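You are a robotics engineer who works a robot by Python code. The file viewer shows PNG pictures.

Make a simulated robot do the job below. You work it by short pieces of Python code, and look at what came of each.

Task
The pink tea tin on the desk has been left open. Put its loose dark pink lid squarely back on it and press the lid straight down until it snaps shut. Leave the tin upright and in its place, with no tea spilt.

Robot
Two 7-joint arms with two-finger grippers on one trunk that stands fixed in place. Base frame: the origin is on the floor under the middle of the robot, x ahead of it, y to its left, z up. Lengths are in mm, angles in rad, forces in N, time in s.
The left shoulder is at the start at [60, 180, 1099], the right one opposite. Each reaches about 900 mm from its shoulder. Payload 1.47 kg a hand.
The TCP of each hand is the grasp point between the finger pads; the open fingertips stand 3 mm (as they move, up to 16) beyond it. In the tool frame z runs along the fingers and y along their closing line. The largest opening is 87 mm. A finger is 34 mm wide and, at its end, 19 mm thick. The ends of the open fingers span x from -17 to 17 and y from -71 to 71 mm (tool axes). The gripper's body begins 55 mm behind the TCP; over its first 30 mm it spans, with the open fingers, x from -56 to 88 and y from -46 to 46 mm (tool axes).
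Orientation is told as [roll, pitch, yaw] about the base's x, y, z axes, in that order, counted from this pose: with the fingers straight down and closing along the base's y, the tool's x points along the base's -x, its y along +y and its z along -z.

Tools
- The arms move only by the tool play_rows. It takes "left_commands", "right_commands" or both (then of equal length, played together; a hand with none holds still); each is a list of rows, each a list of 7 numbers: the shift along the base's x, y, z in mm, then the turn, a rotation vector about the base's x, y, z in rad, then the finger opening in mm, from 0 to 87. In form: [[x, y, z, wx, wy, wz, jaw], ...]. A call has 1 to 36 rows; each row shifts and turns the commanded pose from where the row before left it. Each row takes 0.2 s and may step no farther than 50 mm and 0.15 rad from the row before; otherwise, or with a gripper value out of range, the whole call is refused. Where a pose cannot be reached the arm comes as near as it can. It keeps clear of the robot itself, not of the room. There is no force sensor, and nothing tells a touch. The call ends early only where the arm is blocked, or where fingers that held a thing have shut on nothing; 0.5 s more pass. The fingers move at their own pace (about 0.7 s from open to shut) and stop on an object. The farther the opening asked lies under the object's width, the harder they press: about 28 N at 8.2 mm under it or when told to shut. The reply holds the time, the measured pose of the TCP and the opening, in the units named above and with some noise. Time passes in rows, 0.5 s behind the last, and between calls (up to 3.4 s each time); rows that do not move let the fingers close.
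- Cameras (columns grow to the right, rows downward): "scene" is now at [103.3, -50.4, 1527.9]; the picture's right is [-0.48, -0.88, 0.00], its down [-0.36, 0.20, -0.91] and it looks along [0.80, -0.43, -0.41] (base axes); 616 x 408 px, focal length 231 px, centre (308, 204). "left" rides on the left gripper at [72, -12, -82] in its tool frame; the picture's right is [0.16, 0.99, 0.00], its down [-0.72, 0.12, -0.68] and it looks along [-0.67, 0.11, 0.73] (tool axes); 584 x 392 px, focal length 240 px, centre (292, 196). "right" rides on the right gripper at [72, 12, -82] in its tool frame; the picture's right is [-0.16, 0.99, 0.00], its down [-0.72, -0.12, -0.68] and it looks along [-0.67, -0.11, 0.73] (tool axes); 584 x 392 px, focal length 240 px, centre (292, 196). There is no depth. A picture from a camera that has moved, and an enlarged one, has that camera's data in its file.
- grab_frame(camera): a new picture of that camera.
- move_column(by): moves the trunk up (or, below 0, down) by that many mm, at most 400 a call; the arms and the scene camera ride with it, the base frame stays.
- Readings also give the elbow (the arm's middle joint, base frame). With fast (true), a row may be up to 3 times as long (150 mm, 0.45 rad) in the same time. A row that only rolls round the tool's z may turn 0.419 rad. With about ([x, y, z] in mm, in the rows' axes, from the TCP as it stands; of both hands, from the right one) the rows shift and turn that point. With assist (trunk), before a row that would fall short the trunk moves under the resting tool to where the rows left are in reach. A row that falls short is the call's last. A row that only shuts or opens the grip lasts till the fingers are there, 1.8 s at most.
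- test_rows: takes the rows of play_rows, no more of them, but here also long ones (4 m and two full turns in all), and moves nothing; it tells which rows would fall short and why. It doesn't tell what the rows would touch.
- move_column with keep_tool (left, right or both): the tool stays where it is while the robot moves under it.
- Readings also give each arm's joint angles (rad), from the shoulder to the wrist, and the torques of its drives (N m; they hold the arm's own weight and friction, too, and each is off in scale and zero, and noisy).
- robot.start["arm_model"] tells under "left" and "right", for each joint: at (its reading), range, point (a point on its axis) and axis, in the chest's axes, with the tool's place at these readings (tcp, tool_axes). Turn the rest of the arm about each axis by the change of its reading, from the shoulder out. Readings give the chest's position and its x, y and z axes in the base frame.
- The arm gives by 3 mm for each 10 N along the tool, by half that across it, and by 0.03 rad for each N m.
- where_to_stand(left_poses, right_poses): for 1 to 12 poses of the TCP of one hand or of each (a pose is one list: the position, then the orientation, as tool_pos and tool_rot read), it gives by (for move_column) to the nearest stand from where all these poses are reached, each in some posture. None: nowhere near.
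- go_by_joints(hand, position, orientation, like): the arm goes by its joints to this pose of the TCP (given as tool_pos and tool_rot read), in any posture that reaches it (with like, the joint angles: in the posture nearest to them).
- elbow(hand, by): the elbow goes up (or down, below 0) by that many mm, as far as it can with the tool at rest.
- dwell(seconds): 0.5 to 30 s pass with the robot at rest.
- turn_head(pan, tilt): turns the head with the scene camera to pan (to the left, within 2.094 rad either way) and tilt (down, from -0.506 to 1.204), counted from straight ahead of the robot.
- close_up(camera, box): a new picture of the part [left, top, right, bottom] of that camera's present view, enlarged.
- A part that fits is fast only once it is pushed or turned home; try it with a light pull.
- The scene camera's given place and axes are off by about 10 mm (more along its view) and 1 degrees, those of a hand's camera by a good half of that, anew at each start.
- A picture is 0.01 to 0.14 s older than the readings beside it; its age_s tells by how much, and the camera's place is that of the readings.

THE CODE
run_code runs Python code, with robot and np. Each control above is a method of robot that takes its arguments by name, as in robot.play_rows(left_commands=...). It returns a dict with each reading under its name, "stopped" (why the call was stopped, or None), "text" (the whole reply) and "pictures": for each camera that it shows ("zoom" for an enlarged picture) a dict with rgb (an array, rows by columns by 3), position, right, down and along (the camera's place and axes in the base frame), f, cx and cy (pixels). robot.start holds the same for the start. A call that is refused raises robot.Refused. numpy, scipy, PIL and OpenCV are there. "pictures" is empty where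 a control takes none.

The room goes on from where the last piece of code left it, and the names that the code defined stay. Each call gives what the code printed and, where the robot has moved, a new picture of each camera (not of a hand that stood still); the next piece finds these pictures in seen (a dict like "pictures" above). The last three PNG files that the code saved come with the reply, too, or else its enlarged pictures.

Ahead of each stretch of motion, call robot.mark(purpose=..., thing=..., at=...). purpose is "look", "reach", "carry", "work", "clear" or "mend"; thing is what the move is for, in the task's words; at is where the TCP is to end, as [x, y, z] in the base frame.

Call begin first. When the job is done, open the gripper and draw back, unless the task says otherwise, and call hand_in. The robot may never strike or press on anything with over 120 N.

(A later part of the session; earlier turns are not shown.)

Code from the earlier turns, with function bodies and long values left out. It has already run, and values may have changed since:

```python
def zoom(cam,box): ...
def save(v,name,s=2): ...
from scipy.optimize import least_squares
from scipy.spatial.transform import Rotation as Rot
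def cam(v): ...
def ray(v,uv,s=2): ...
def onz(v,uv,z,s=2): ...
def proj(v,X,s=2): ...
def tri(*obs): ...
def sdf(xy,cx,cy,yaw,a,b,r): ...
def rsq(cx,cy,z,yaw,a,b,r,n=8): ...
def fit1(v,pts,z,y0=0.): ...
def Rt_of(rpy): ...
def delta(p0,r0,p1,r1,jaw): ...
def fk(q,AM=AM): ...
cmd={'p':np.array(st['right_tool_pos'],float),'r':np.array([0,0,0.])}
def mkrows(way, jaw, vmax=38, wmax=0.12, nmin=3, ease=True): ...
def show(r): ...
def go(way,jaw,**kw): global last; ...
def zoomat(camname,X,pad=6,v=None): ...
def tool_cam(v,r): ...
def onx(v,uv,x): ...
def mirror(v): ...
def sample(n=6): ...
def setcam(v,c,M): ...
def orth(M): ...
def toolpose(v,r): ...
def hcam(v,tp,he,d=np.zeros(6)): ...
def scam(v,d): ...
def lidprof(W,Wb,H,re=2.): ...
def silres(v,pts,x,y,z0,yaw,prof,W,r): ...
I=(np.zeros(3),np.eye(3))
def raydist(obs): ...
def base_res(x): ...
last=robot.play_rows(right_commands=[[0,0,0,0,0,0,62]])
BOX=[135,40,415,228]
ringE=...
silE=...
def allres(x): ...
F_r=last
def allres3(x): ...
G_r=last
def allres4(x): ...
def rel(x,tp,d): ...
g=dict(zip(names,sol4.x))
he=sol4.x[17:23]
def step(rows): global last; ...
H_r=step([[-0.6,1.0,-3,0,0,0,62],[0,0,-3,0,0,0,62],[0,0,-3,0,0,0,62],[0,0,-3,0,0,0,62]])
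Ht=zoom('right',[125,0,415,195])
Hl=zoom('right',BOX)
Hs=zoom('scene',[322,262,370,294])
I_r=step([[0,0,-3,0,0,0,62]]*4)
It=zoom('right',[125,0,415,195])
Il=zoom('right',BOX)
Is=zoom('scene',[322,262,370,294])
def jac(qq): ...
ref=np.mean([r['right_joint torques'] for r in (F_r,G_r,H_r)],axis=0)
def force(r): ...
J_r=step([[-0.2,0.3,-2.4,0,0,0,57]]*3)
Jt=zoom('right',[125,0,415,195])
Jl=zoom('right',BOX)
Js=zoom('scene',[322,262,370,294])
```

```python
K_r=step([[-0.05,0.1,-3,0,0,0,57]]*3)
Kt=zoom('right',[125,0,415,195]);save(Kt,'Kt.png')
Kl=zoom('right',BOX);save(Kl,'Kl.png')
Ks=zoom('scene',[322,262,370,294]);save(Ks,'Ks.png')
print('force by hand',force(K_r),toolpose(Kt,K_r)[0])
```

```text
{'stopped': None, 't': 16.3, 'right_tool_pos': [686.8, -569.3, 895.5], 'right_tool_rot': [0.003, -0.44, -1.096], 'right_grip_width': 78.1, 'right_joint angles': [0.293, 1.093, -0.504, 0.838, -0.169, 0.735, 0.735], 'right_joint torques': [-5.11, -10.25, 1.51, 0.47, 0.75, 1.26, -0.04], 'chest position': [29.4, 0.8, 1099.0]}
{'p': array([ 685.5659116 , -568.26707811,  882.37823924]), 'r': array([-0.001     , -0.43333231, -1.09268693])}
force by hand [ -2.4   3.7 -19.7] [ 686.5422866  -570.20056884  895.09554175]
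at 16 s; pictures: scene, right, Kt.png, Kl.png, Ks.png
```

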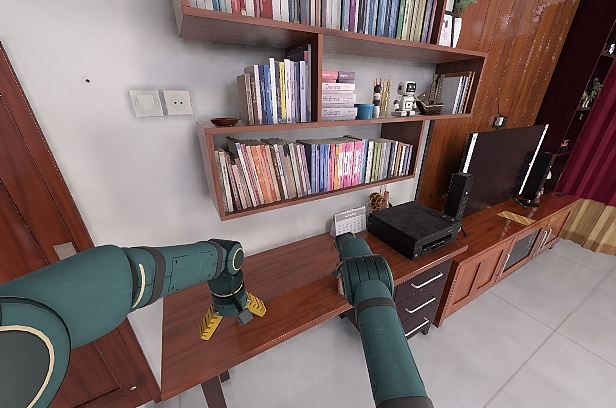

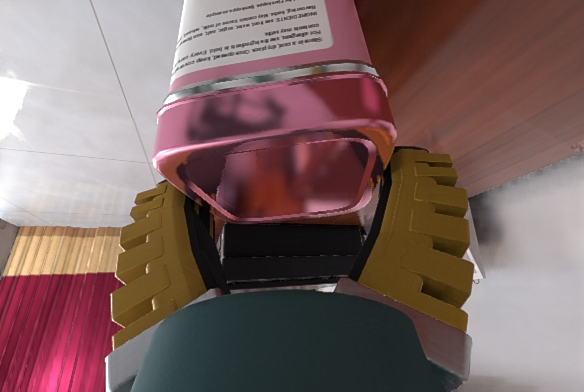

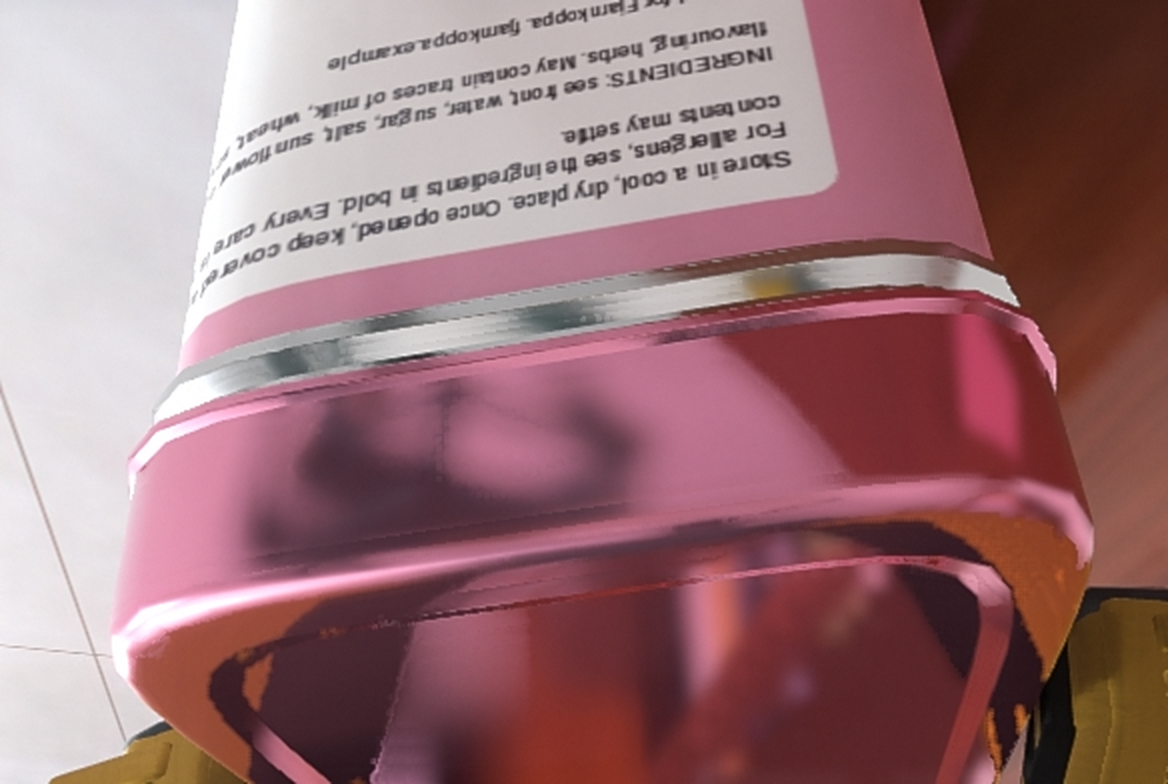

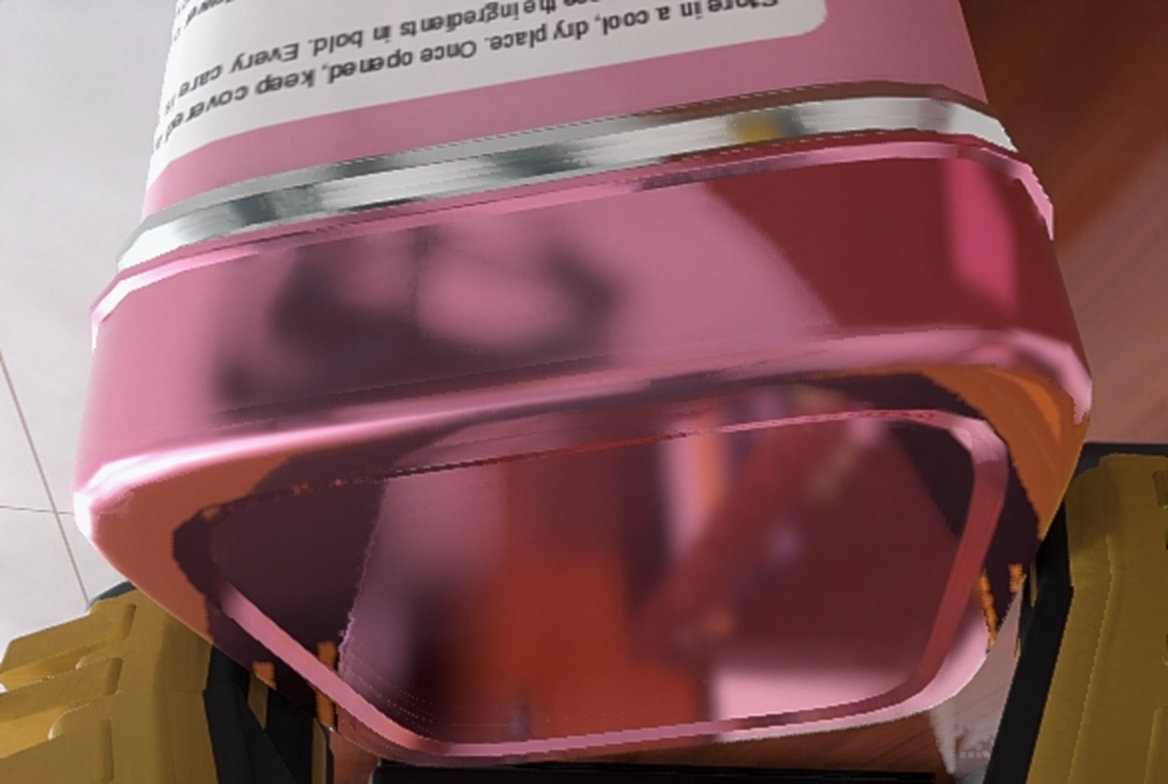

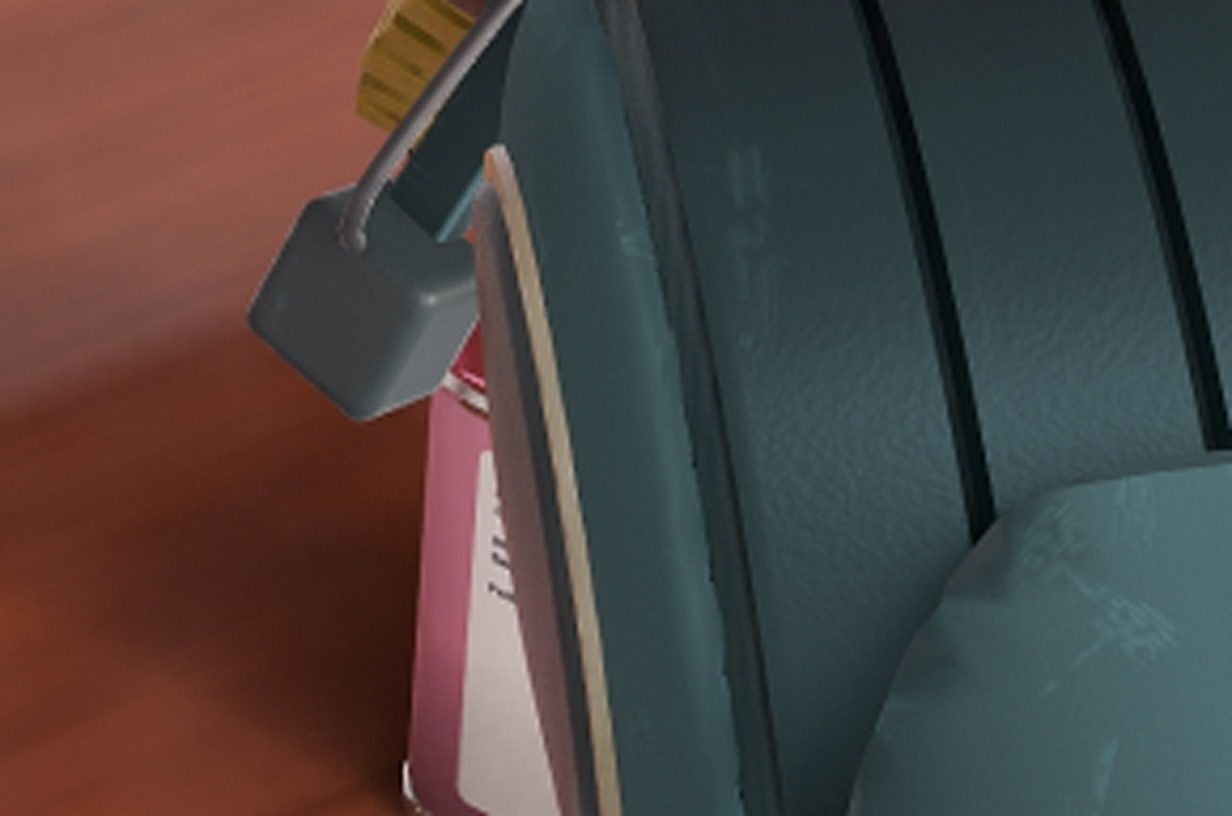

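```python
robot.mark(purpose='work',thing='dark pink lid',at=[686.3,-569.5,900])
L_r=step([[0.3,-0.4,5,0,0,0,57],[0.3,-0.4,5,0,0,0,57],[0.2,-0.4,4.5,0,0,0,57],[0,0,3.5,0,0,0,57]])
Lt=zoom('right',[125,0,415,195]);save(Lt,'Lt.png')
Ll=zoom('right',BOX);save(Ll,'Ll.png')
Ls=zoom('scene',[322,262,370,294]);save(Ls,'Ls.png')
print('force by hand',force(L_r),toolpose(Lt,L_r)[0])
```

```text
{'stopped': None, 't': 17.5, 'right_tool_pos': [684.9, -570.7, 901.8], 'right_tool_rot': [-0.004, -0.436, -1.092], 'right_grip_width': 67.1, 'right_joint angles': [0.288, 1.079, -0.506, 0.841, -0.171, 0.75, 0.731], 'right_joint torques': [-8.17, -21.67, 0.02, -6.54, 0.26, -0.3, -0.02], 'chest position': [28.9, -0.3, 1098.3]}
{'p': array([ 686.3659116 , -569.46707811,  900.37823924]), 'r': array([-0.001     , -0.43333231, -1.09268693])}
force by hand [ 1.3  0.9 -4.3] [ 684.33438284 -570.28764345  901.90635061]
at 18 s; pictures: scene, right, Lt.png, Ll.png, Ls.png
```

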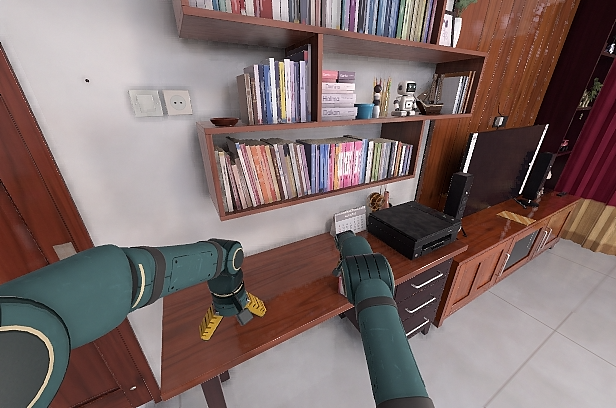

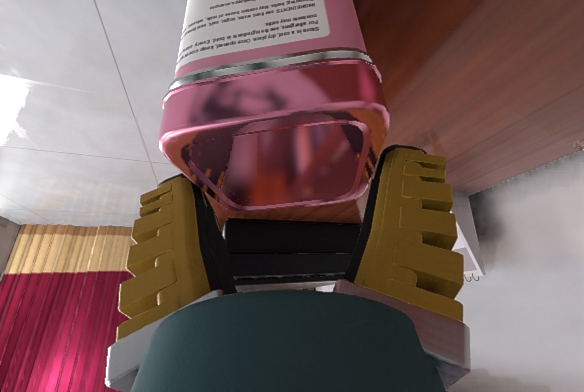

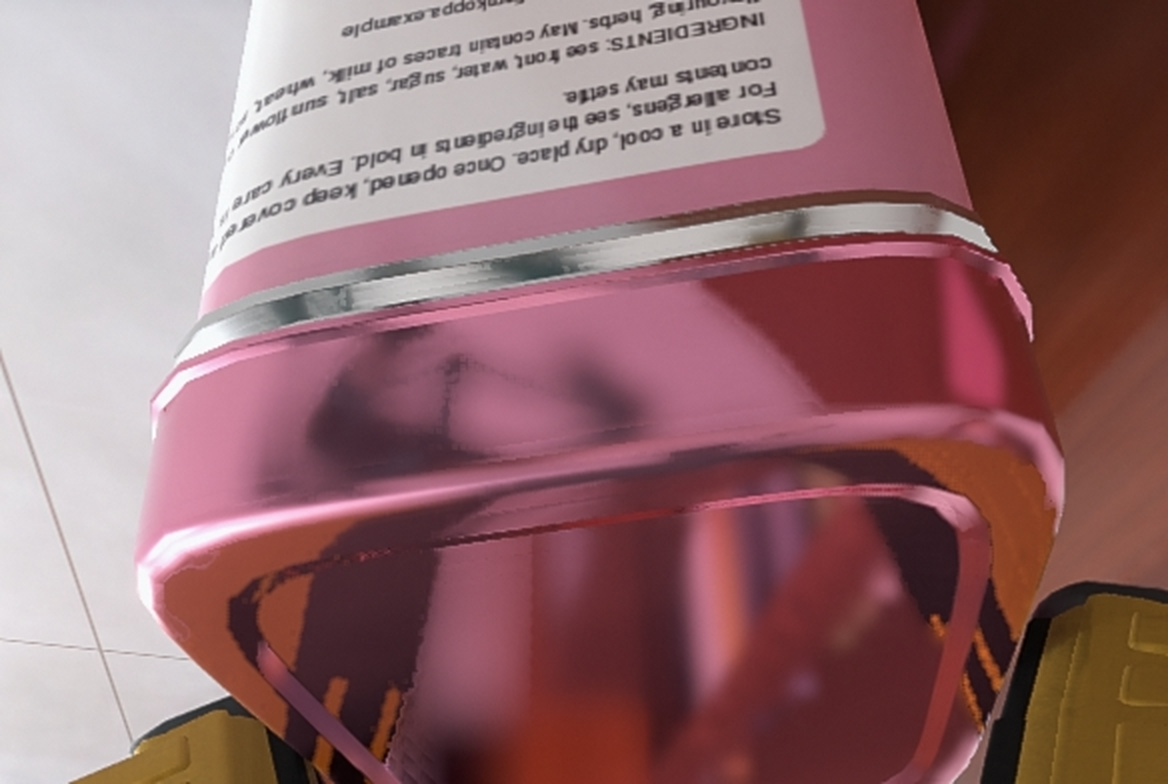

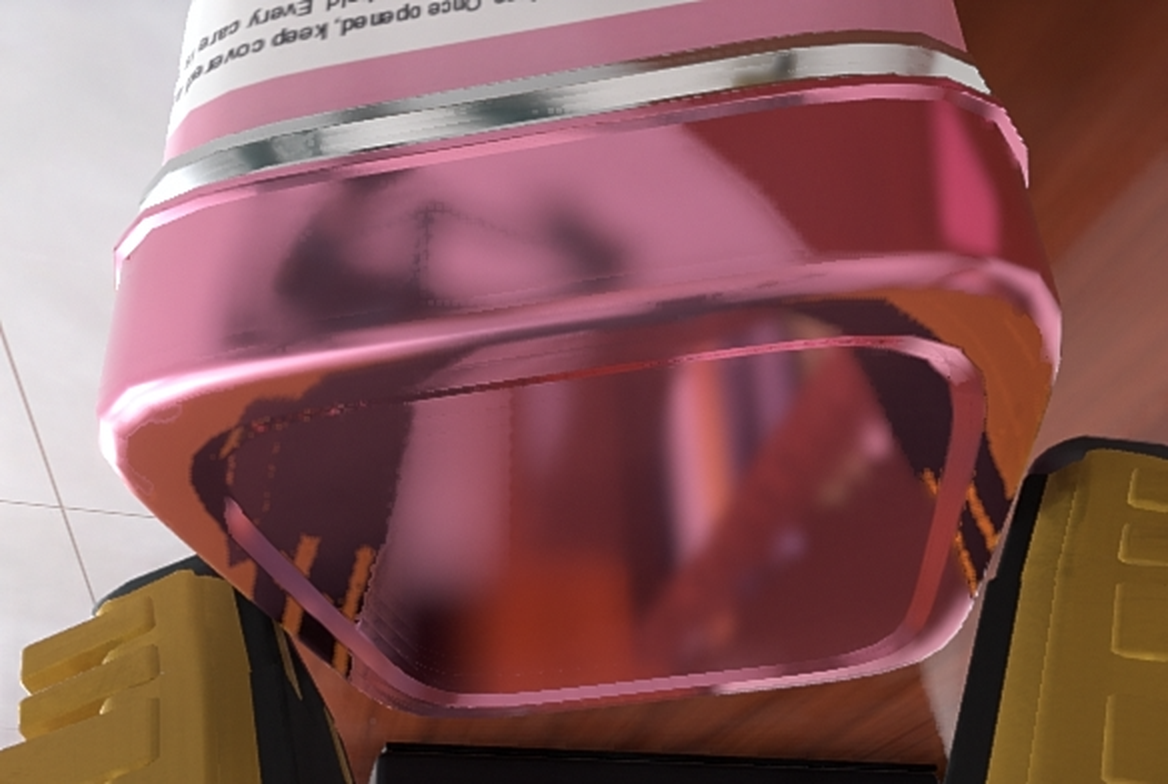

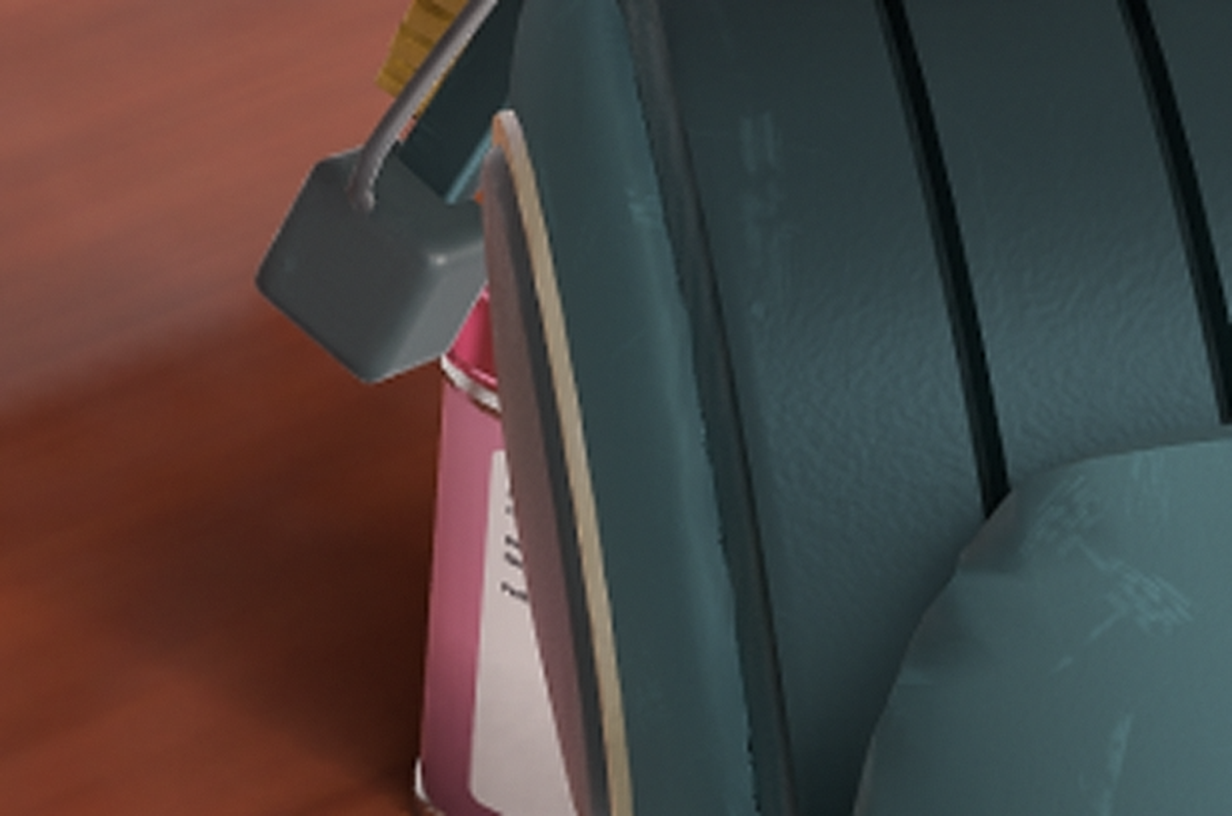

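```python
robot.mark(purpose='work',thing='dark pink lid',at=[686.3,-569.5,906.5])
M_r=step([[0,0,3,0,0,0,57],[0,0,3.3,0,0,0,57]])
Mt=zoom('right',[125,0,415,195]);save(Mt,'Mt.png')
Ml=zoom('right',BOX);save(Ml,'Ml.png')
Ms=zoom('scene',[322,262,370,294]);save(Ms,'Ms.png')
print('force by hand',force(M_r),toolpose(Mt,M_r)[0])
```

```text
{'stopped': None, 't': 18.7, 'right_tool_pos': [686.0, -570.7, 909.1], 'right_tool_rot': [-0.003, -0.433, -1.093], 'right_grip_width': 62.5, 'right_joint angles': [0.286, 1.073, -0.504, 0.836, -0.169, 0.764, 0.726], 'right_joint torques': [-8.22, -22.0, -0.23, -6.85, 0.2, -0.33, -0.05], 'chest position': [29.0, -0.4, 1098.2]}
{'p': array([ 686.3659116 , -569.46707811,  906.67823924]), 'r': array([-0.001     , -0.43333231, -1.09268693])}
force by hand [ 1.2  0.7 -3.6] [ 685.05716624 -570.93805197  908.25827034]
at 19 s; pictures: scene, right, Mt.png, Ml.png, Ms.png
```

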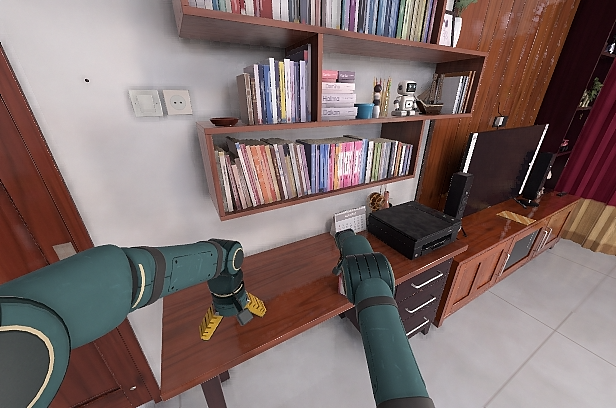

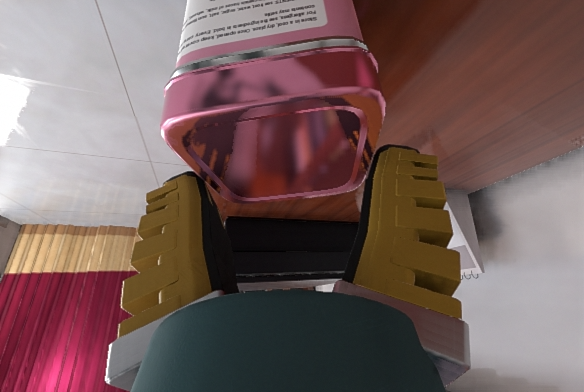

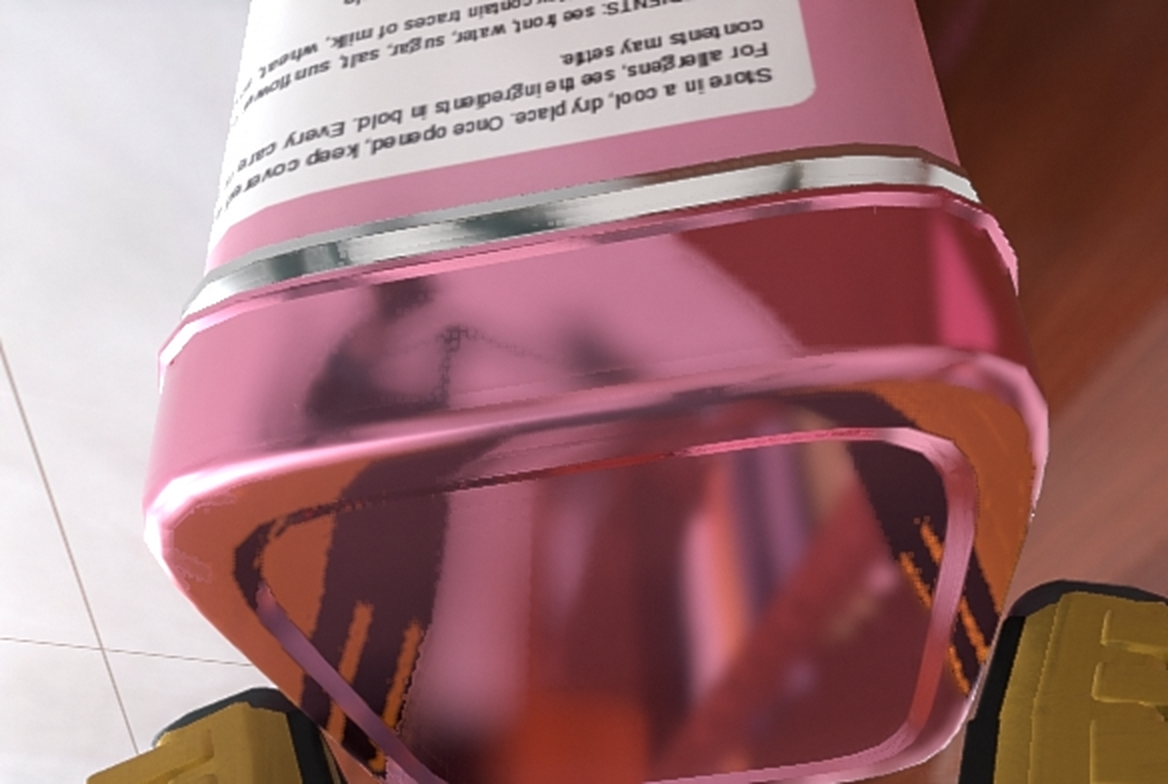

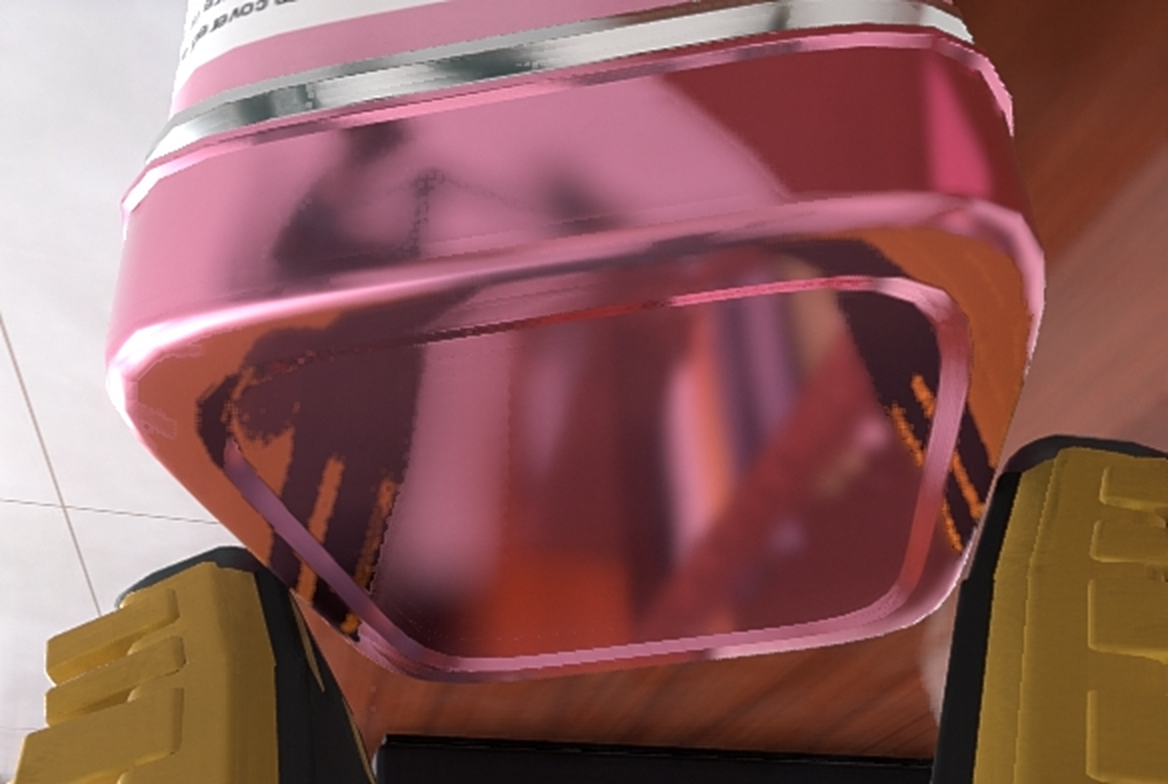

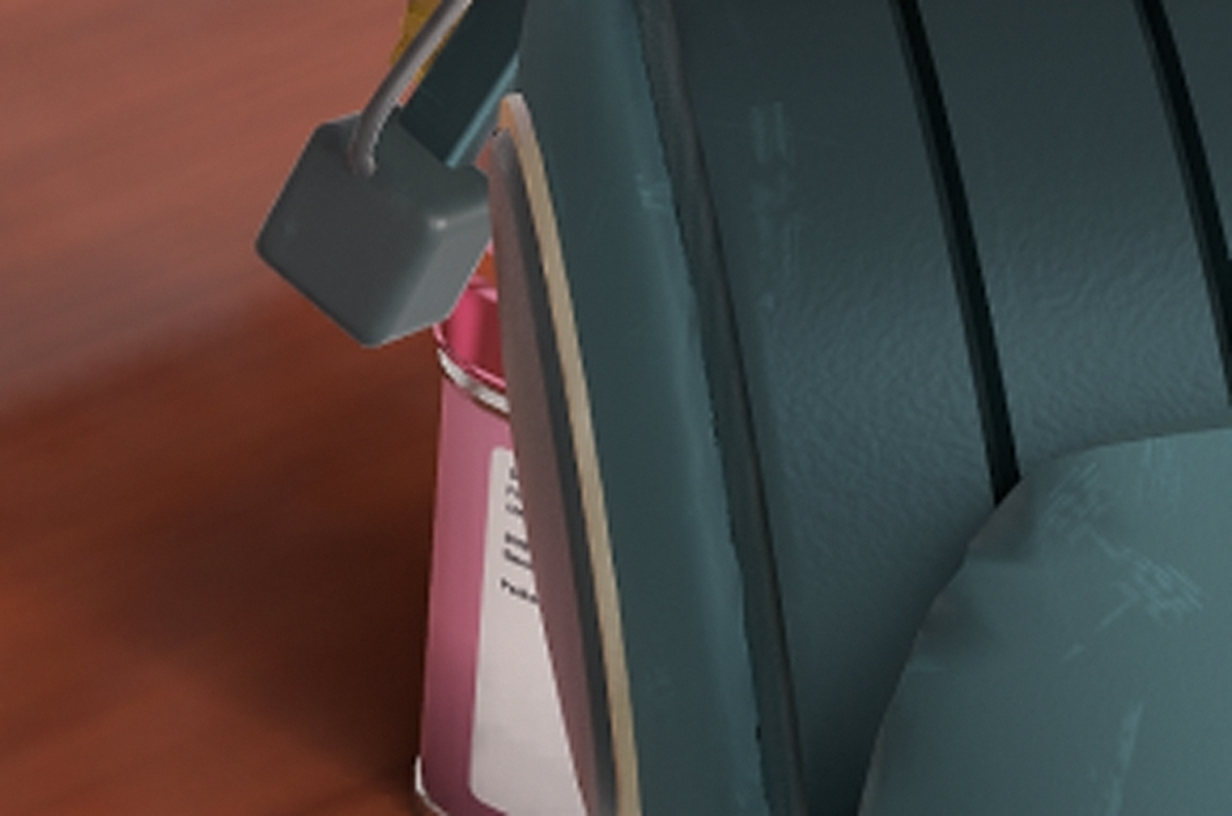

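```python
ringM=[(213,420),(220,393),(250,374),(320,355),(420,338),(550,319),(700,298),(800,285),(860,283),(905,288),(935,305),(951,335),(949,390),(935,470),(917,550),(903,595),(880,617),(840,630),(700,646),(560,661),(480,666),(430,664),(400,652),(340,595),(290,534),(245,475)]
silM=[(121,215),(122,200),(147,168),(195,143),(260,126),(400,100),(600,64),(780,34),(860,23),(935,23),(985,47),(1008,90),(1013,130),(1028,200),(1044,260),(1044,305),(1030,365),(1005,445),(975,530),(950,590),(930,615),(895,634),(840,645),(700,661),(560,676),(470,682),(415,678),(380,665),(340,630),(260,550),(190,480),(140,432),(112,395),(106,355),(114,280)]
def fitlid(v,r,ring,sil):
    vv=hcam(v,toolpose(v,r),he);prof=lidprof(g['W'],g['Wb'],g['H']);c,M=cam(vv)
    def f(p):
        R=Rot.from_euler('xyz',p[3:]).as_matrix();w=setcam(vv,R.T@(c-p[:3]),M@R)
        return np.r_[sdf(onz(w,ring,g['H']-.6),0,0,0,g['ra'],g['ra'],g['rr']),silres(w,sil,0,0,0,0,prof,g['W'],g['lr'])]/.3
    s=least_squares(f,[680,-557,883,0,0,-1.1],loss='soft_l1',x_scale='jac');return np.round(s.x,3),np.sqrt(np.mean(s.fun**2))
print('lid now',fitlid(Ml,M_r,ringM,silM));print('lid at J',fitlid(Jl,J_r,ringE,silE));print('lid at I',fitlid(Il,I_r,ringE,silE));print(g['tx'],g['ty'],g['zt'],g['tyaw'])
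print(robot.test_rows(right_commands=[[-2,4,20,0,0,0,68],[0,0,-35,0,0,0,0]])['text'])
```

```text
lid now (array([ 678.642, -559.407,  883.589,    0.003,   -0.002,   -1.096]), np.float64(2.050119992348222))
lid at J (array([ 678.114, -557.562,  882.793,    0.004,   -0.008,   -1.099]), np.float64(1.374912642595655))
lid at I (array([ 678.937, -557.319,  884.638,    0.005,   -0.009,   -1.099]), np.float64(1.3749126550583226))
679.4707219032696 -556.8350360625225 897.2668479895437 -1.096718388387183
every row is in reach
at 19 s; pictures: scene
```

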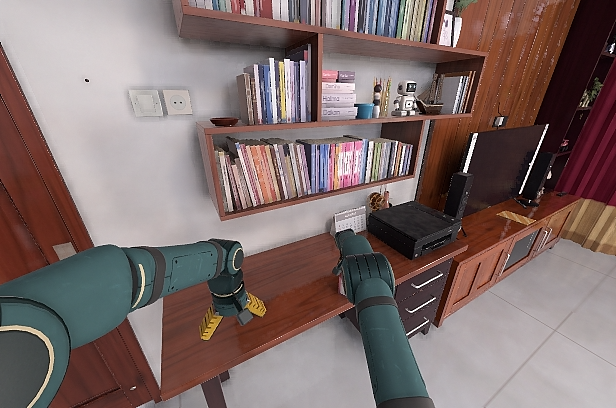

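```python
robot.mark(purpose='work',thing='dark pink lid',at=[683,-565.5,918])
N_r=step([[0,0,5,0,0,0,67],[-1.2,1.6,10,0,0,0,67],[-2,2.6,7,0,0,0,67],[0,0,0,0,0,0,0]])
Nl=zoom('right',[135,10,415,198]);save(Nl,'Nl.png')
Nt=zoom('right',[210,110,370,217]);save(Nt,'Nt.png')
Ns=zoom('scene',[322,262,370,294]);save(Ns,'Ns.png')
print('force by hand',force(N_r),toolpose(Nt,N_r)[0])
vv=hcam(Nl,toolpose(Nl,N_r),he);print(proj(vv,[[678.6,-559.4,899.5]]))
```

```text
{'stopped': None, 't': 21.1, 'right_tool_pos': [681.6, -566.3, 928.6], 'right_tool_rot': [-0.003, -0.433, -1.093], 'right_grip_width': 0.1, 'right_joint angles': [0.258, 1.023, -0.515, 0.887, -0.176, 0.768, 0.73], 'right_joint torques': [-7.99, -23.33, -1.2, -8.07, -0.06, -0.33, 0.01], 'chest position': [29.4, -0.6, 1098.2]}
{'p': array([ 683.1659116 , -565.26707811,  928.67823924]), 'r': array([-0.001     , -0.43333231, -1.09268693])}
force by hand [ 0.4 -0.2 -0.8] [ 681.84592755 -566.8575764   928.89412733]
[[626.13270503 515.20310938]]
at 21 s; pictures: scene, right, Nl.png, Nt.png, Ns.png
```

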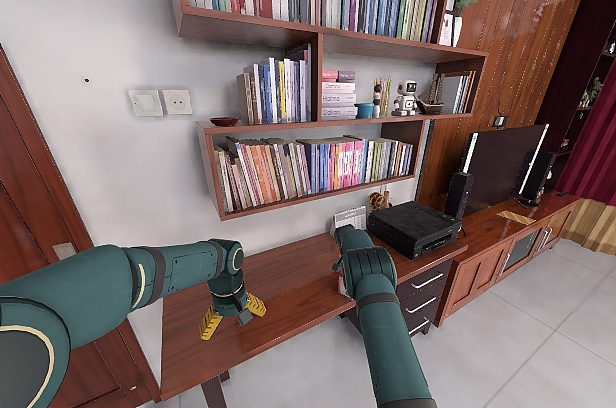

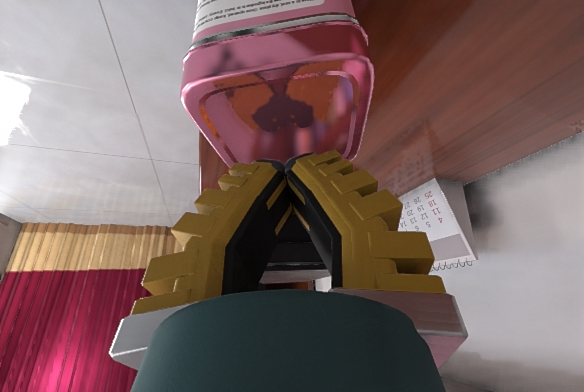

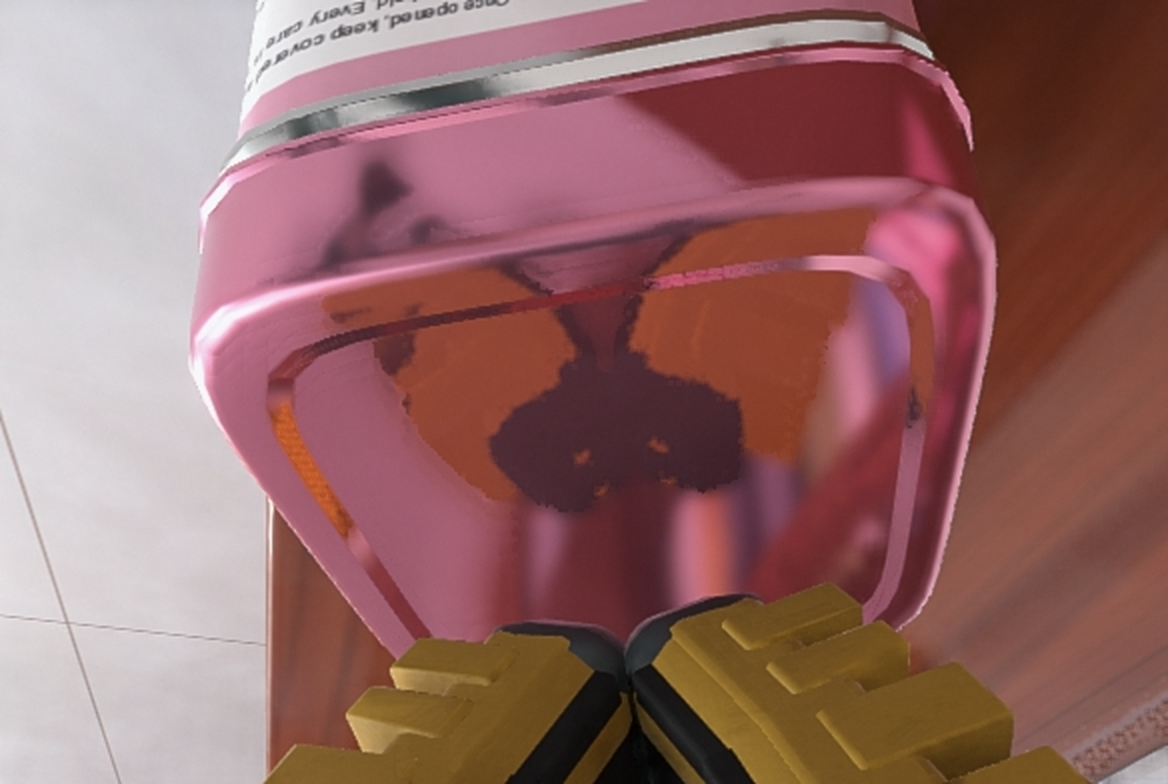

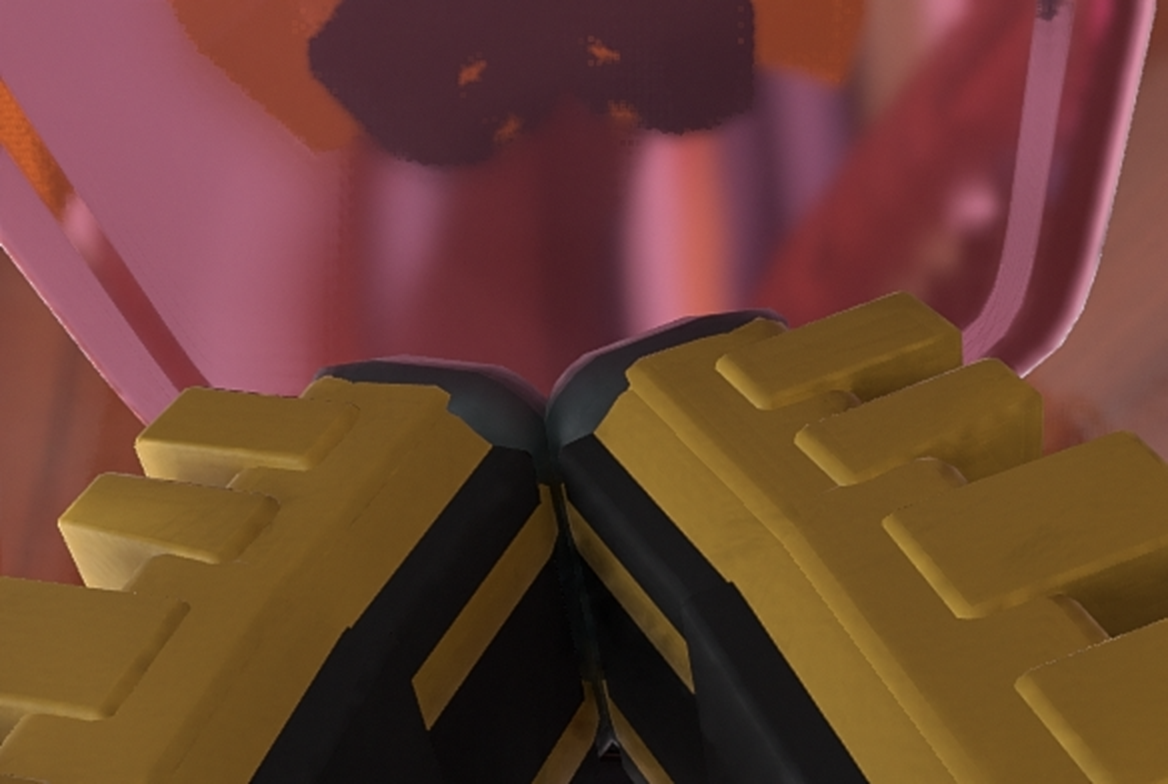

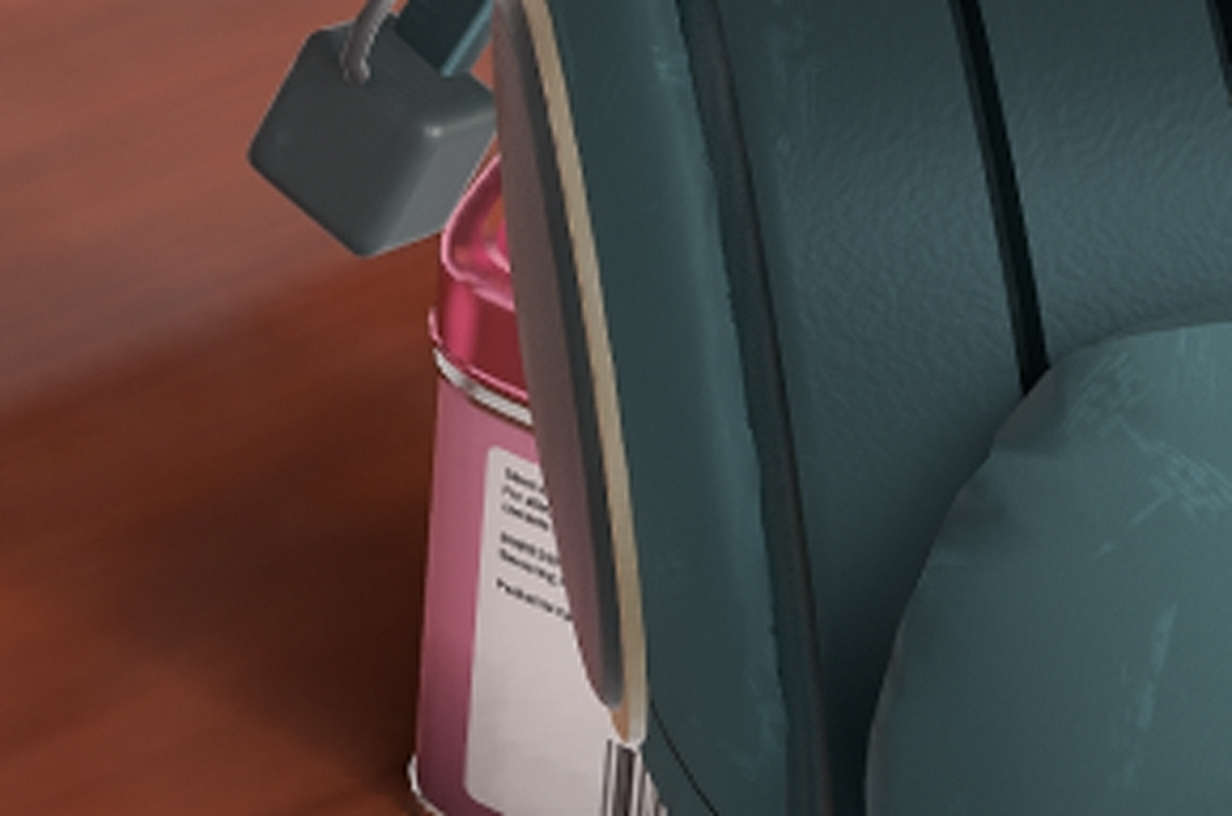

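```python
print(onx(hcam(Nt,I,he),[(400,356),(740,310)],13))
O_r=step([[0,0,-6,0,0,0,0],[0,0,-5,0,0,0,0],[0,0,-4,0,0,0,0],[0,0,-4,0,0,0,0],[0,0,-4,0,0,0,0],[0,0,-4,0,0,0,0],[0,0,-2,0,0,0,0]])
Ol=zoom('right',[135,10,415,198]);save(Ol,'Ol.png')
Os=zoom('scene',[322,262,370,294]);save(Os,'Os.png')
print('force by hand',force(O_r),toolpose(Ol,O_r)[0])
```

```text
[[ 13.         -10.25762582  14.1747499 ]
 [ 13.          12.11145156  14.18242134]]
{'stopped': None, 't': 22.7, 'right_tool_pos': [683.1, -566.2, 914.4], 'right_tool_rot': [0.004, -0.444, -1.094], 'right_grip_width': 0.1, 'right_joint angles': [0.269, 1.049, -0.513, 0.88, -0.175, 0.738, 0.735], 'right_joint torques': [-4.14, -6.92, 1.85, 1.1, 1.08, 0.62, 0.08], 'chest position': [28.6, 1.0, 1098.8]}
{'p': array([ 683.1659116 , -565.26707811,  899.67823924]), 'r': array([-0.001     , -0.43333231, -1.09268693])}
force by hand [  2.6   1.2 -26.4] [ 682.29948624 -566.62535647  914.58293546]
at 23 s; pictures: scene, right, Ol.png, Os.png
```

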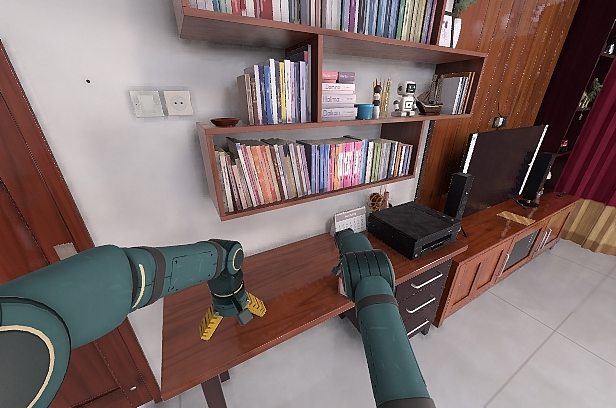

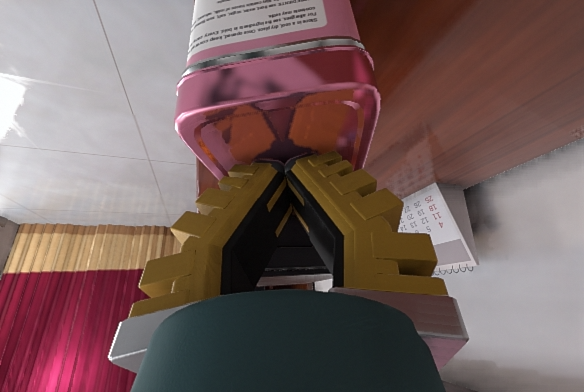

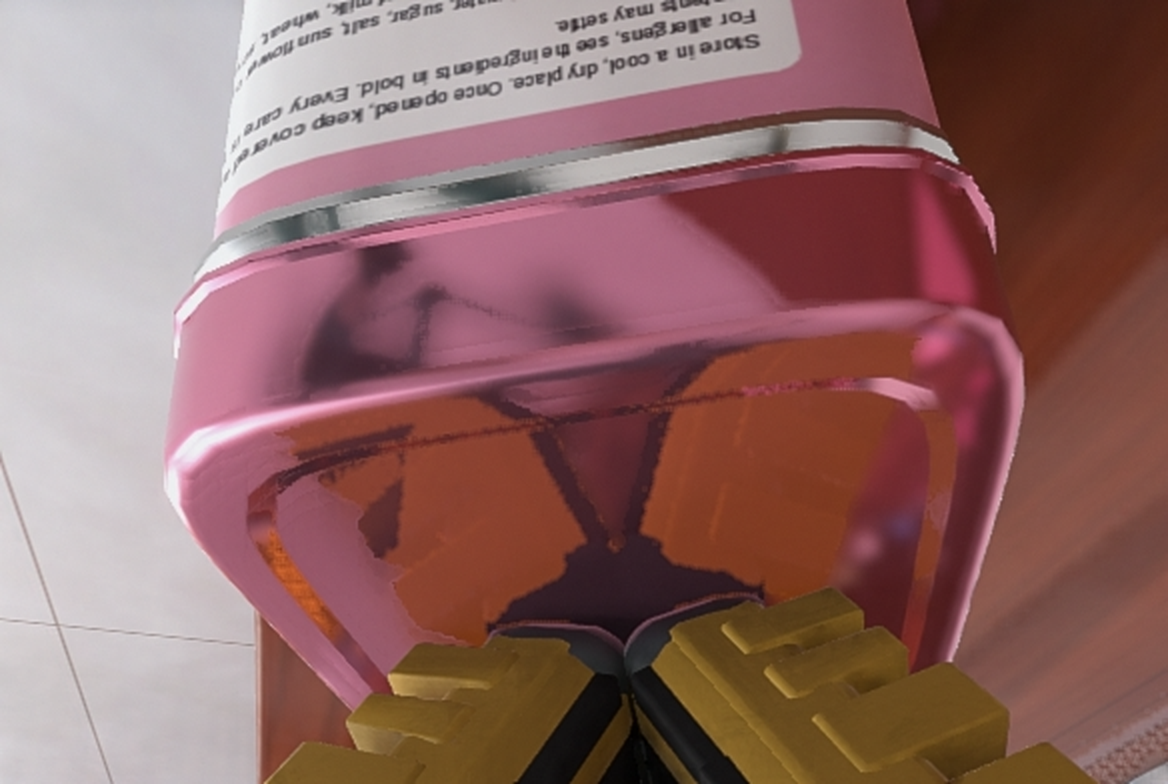

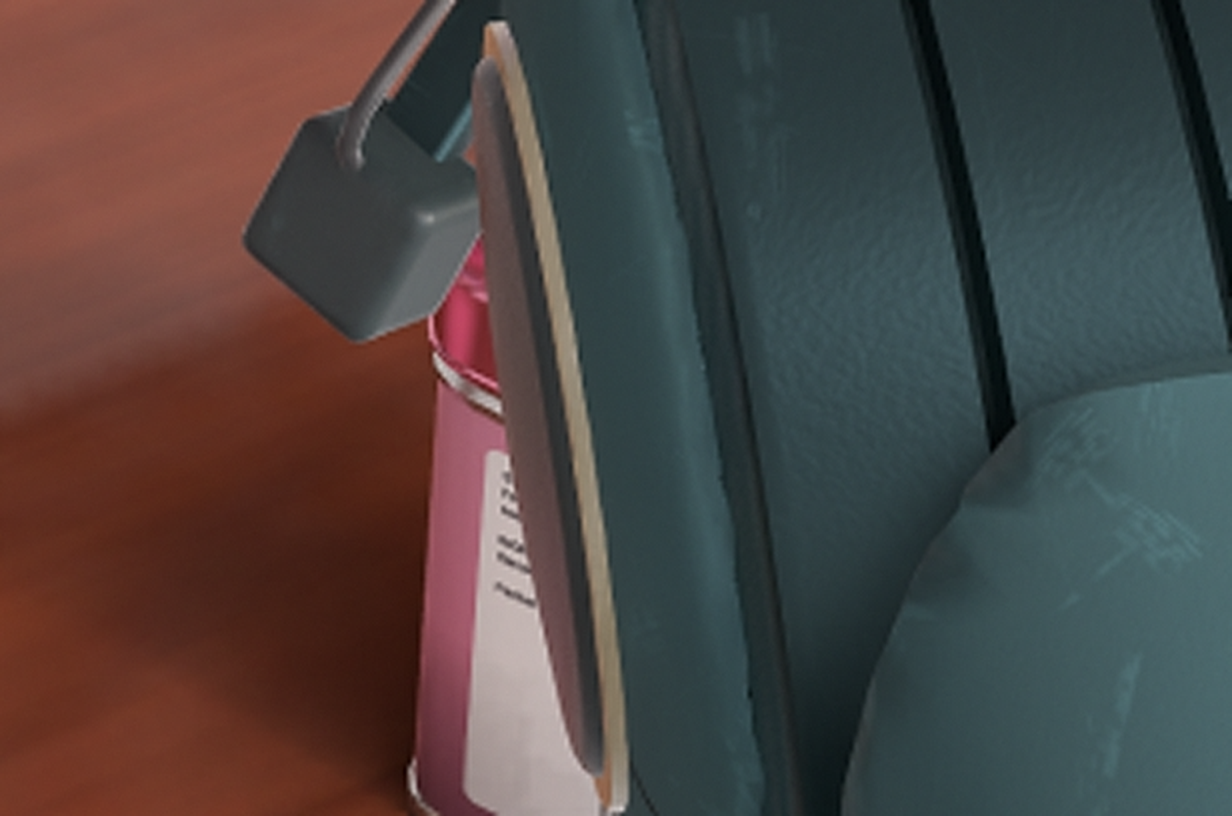

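```python
P_r=step([[0,0,-4,0,0,0,0]]*3)
Pl=zoom('right',[135,10,415,198]);save(Pl,'Pl.png')
Ps=zoom('scene',[322,262,370,294]);save(Ps,'Ps.png')
print('force by hand',force(P_r),toolpose(Pl,P_r)[0])
```

```text
{'stopped': None, 't': 23.7, 'right_tool_pos': [683.1, -566.2, 913.9], 'right_tool_rot': [0.005, -0.45, -1.095], 'right_grip_width': 0.1, 'right_joint angles': [0.271, 1.056, -0.515, 0.876, -0.175, 0.731, 0.738], 'right_joint torques': [-1.11, 5.67, 3.39, 8.19, 1.86, 1.29, 0.02], 'chest position': [26.4, 1.9, 1098.7]}
{'p': array([ 683.1659116 , -565.26707811,  887.67823924]), 'r': array([-0.001     , -0.43333231, -1.09268693])}
force by hand [  4.4   1.5 -46.1] [ 682.25025217 -566.67067366  914.28245759]
at 24 s; pictures: scene, Pl.png, Ps.png
```

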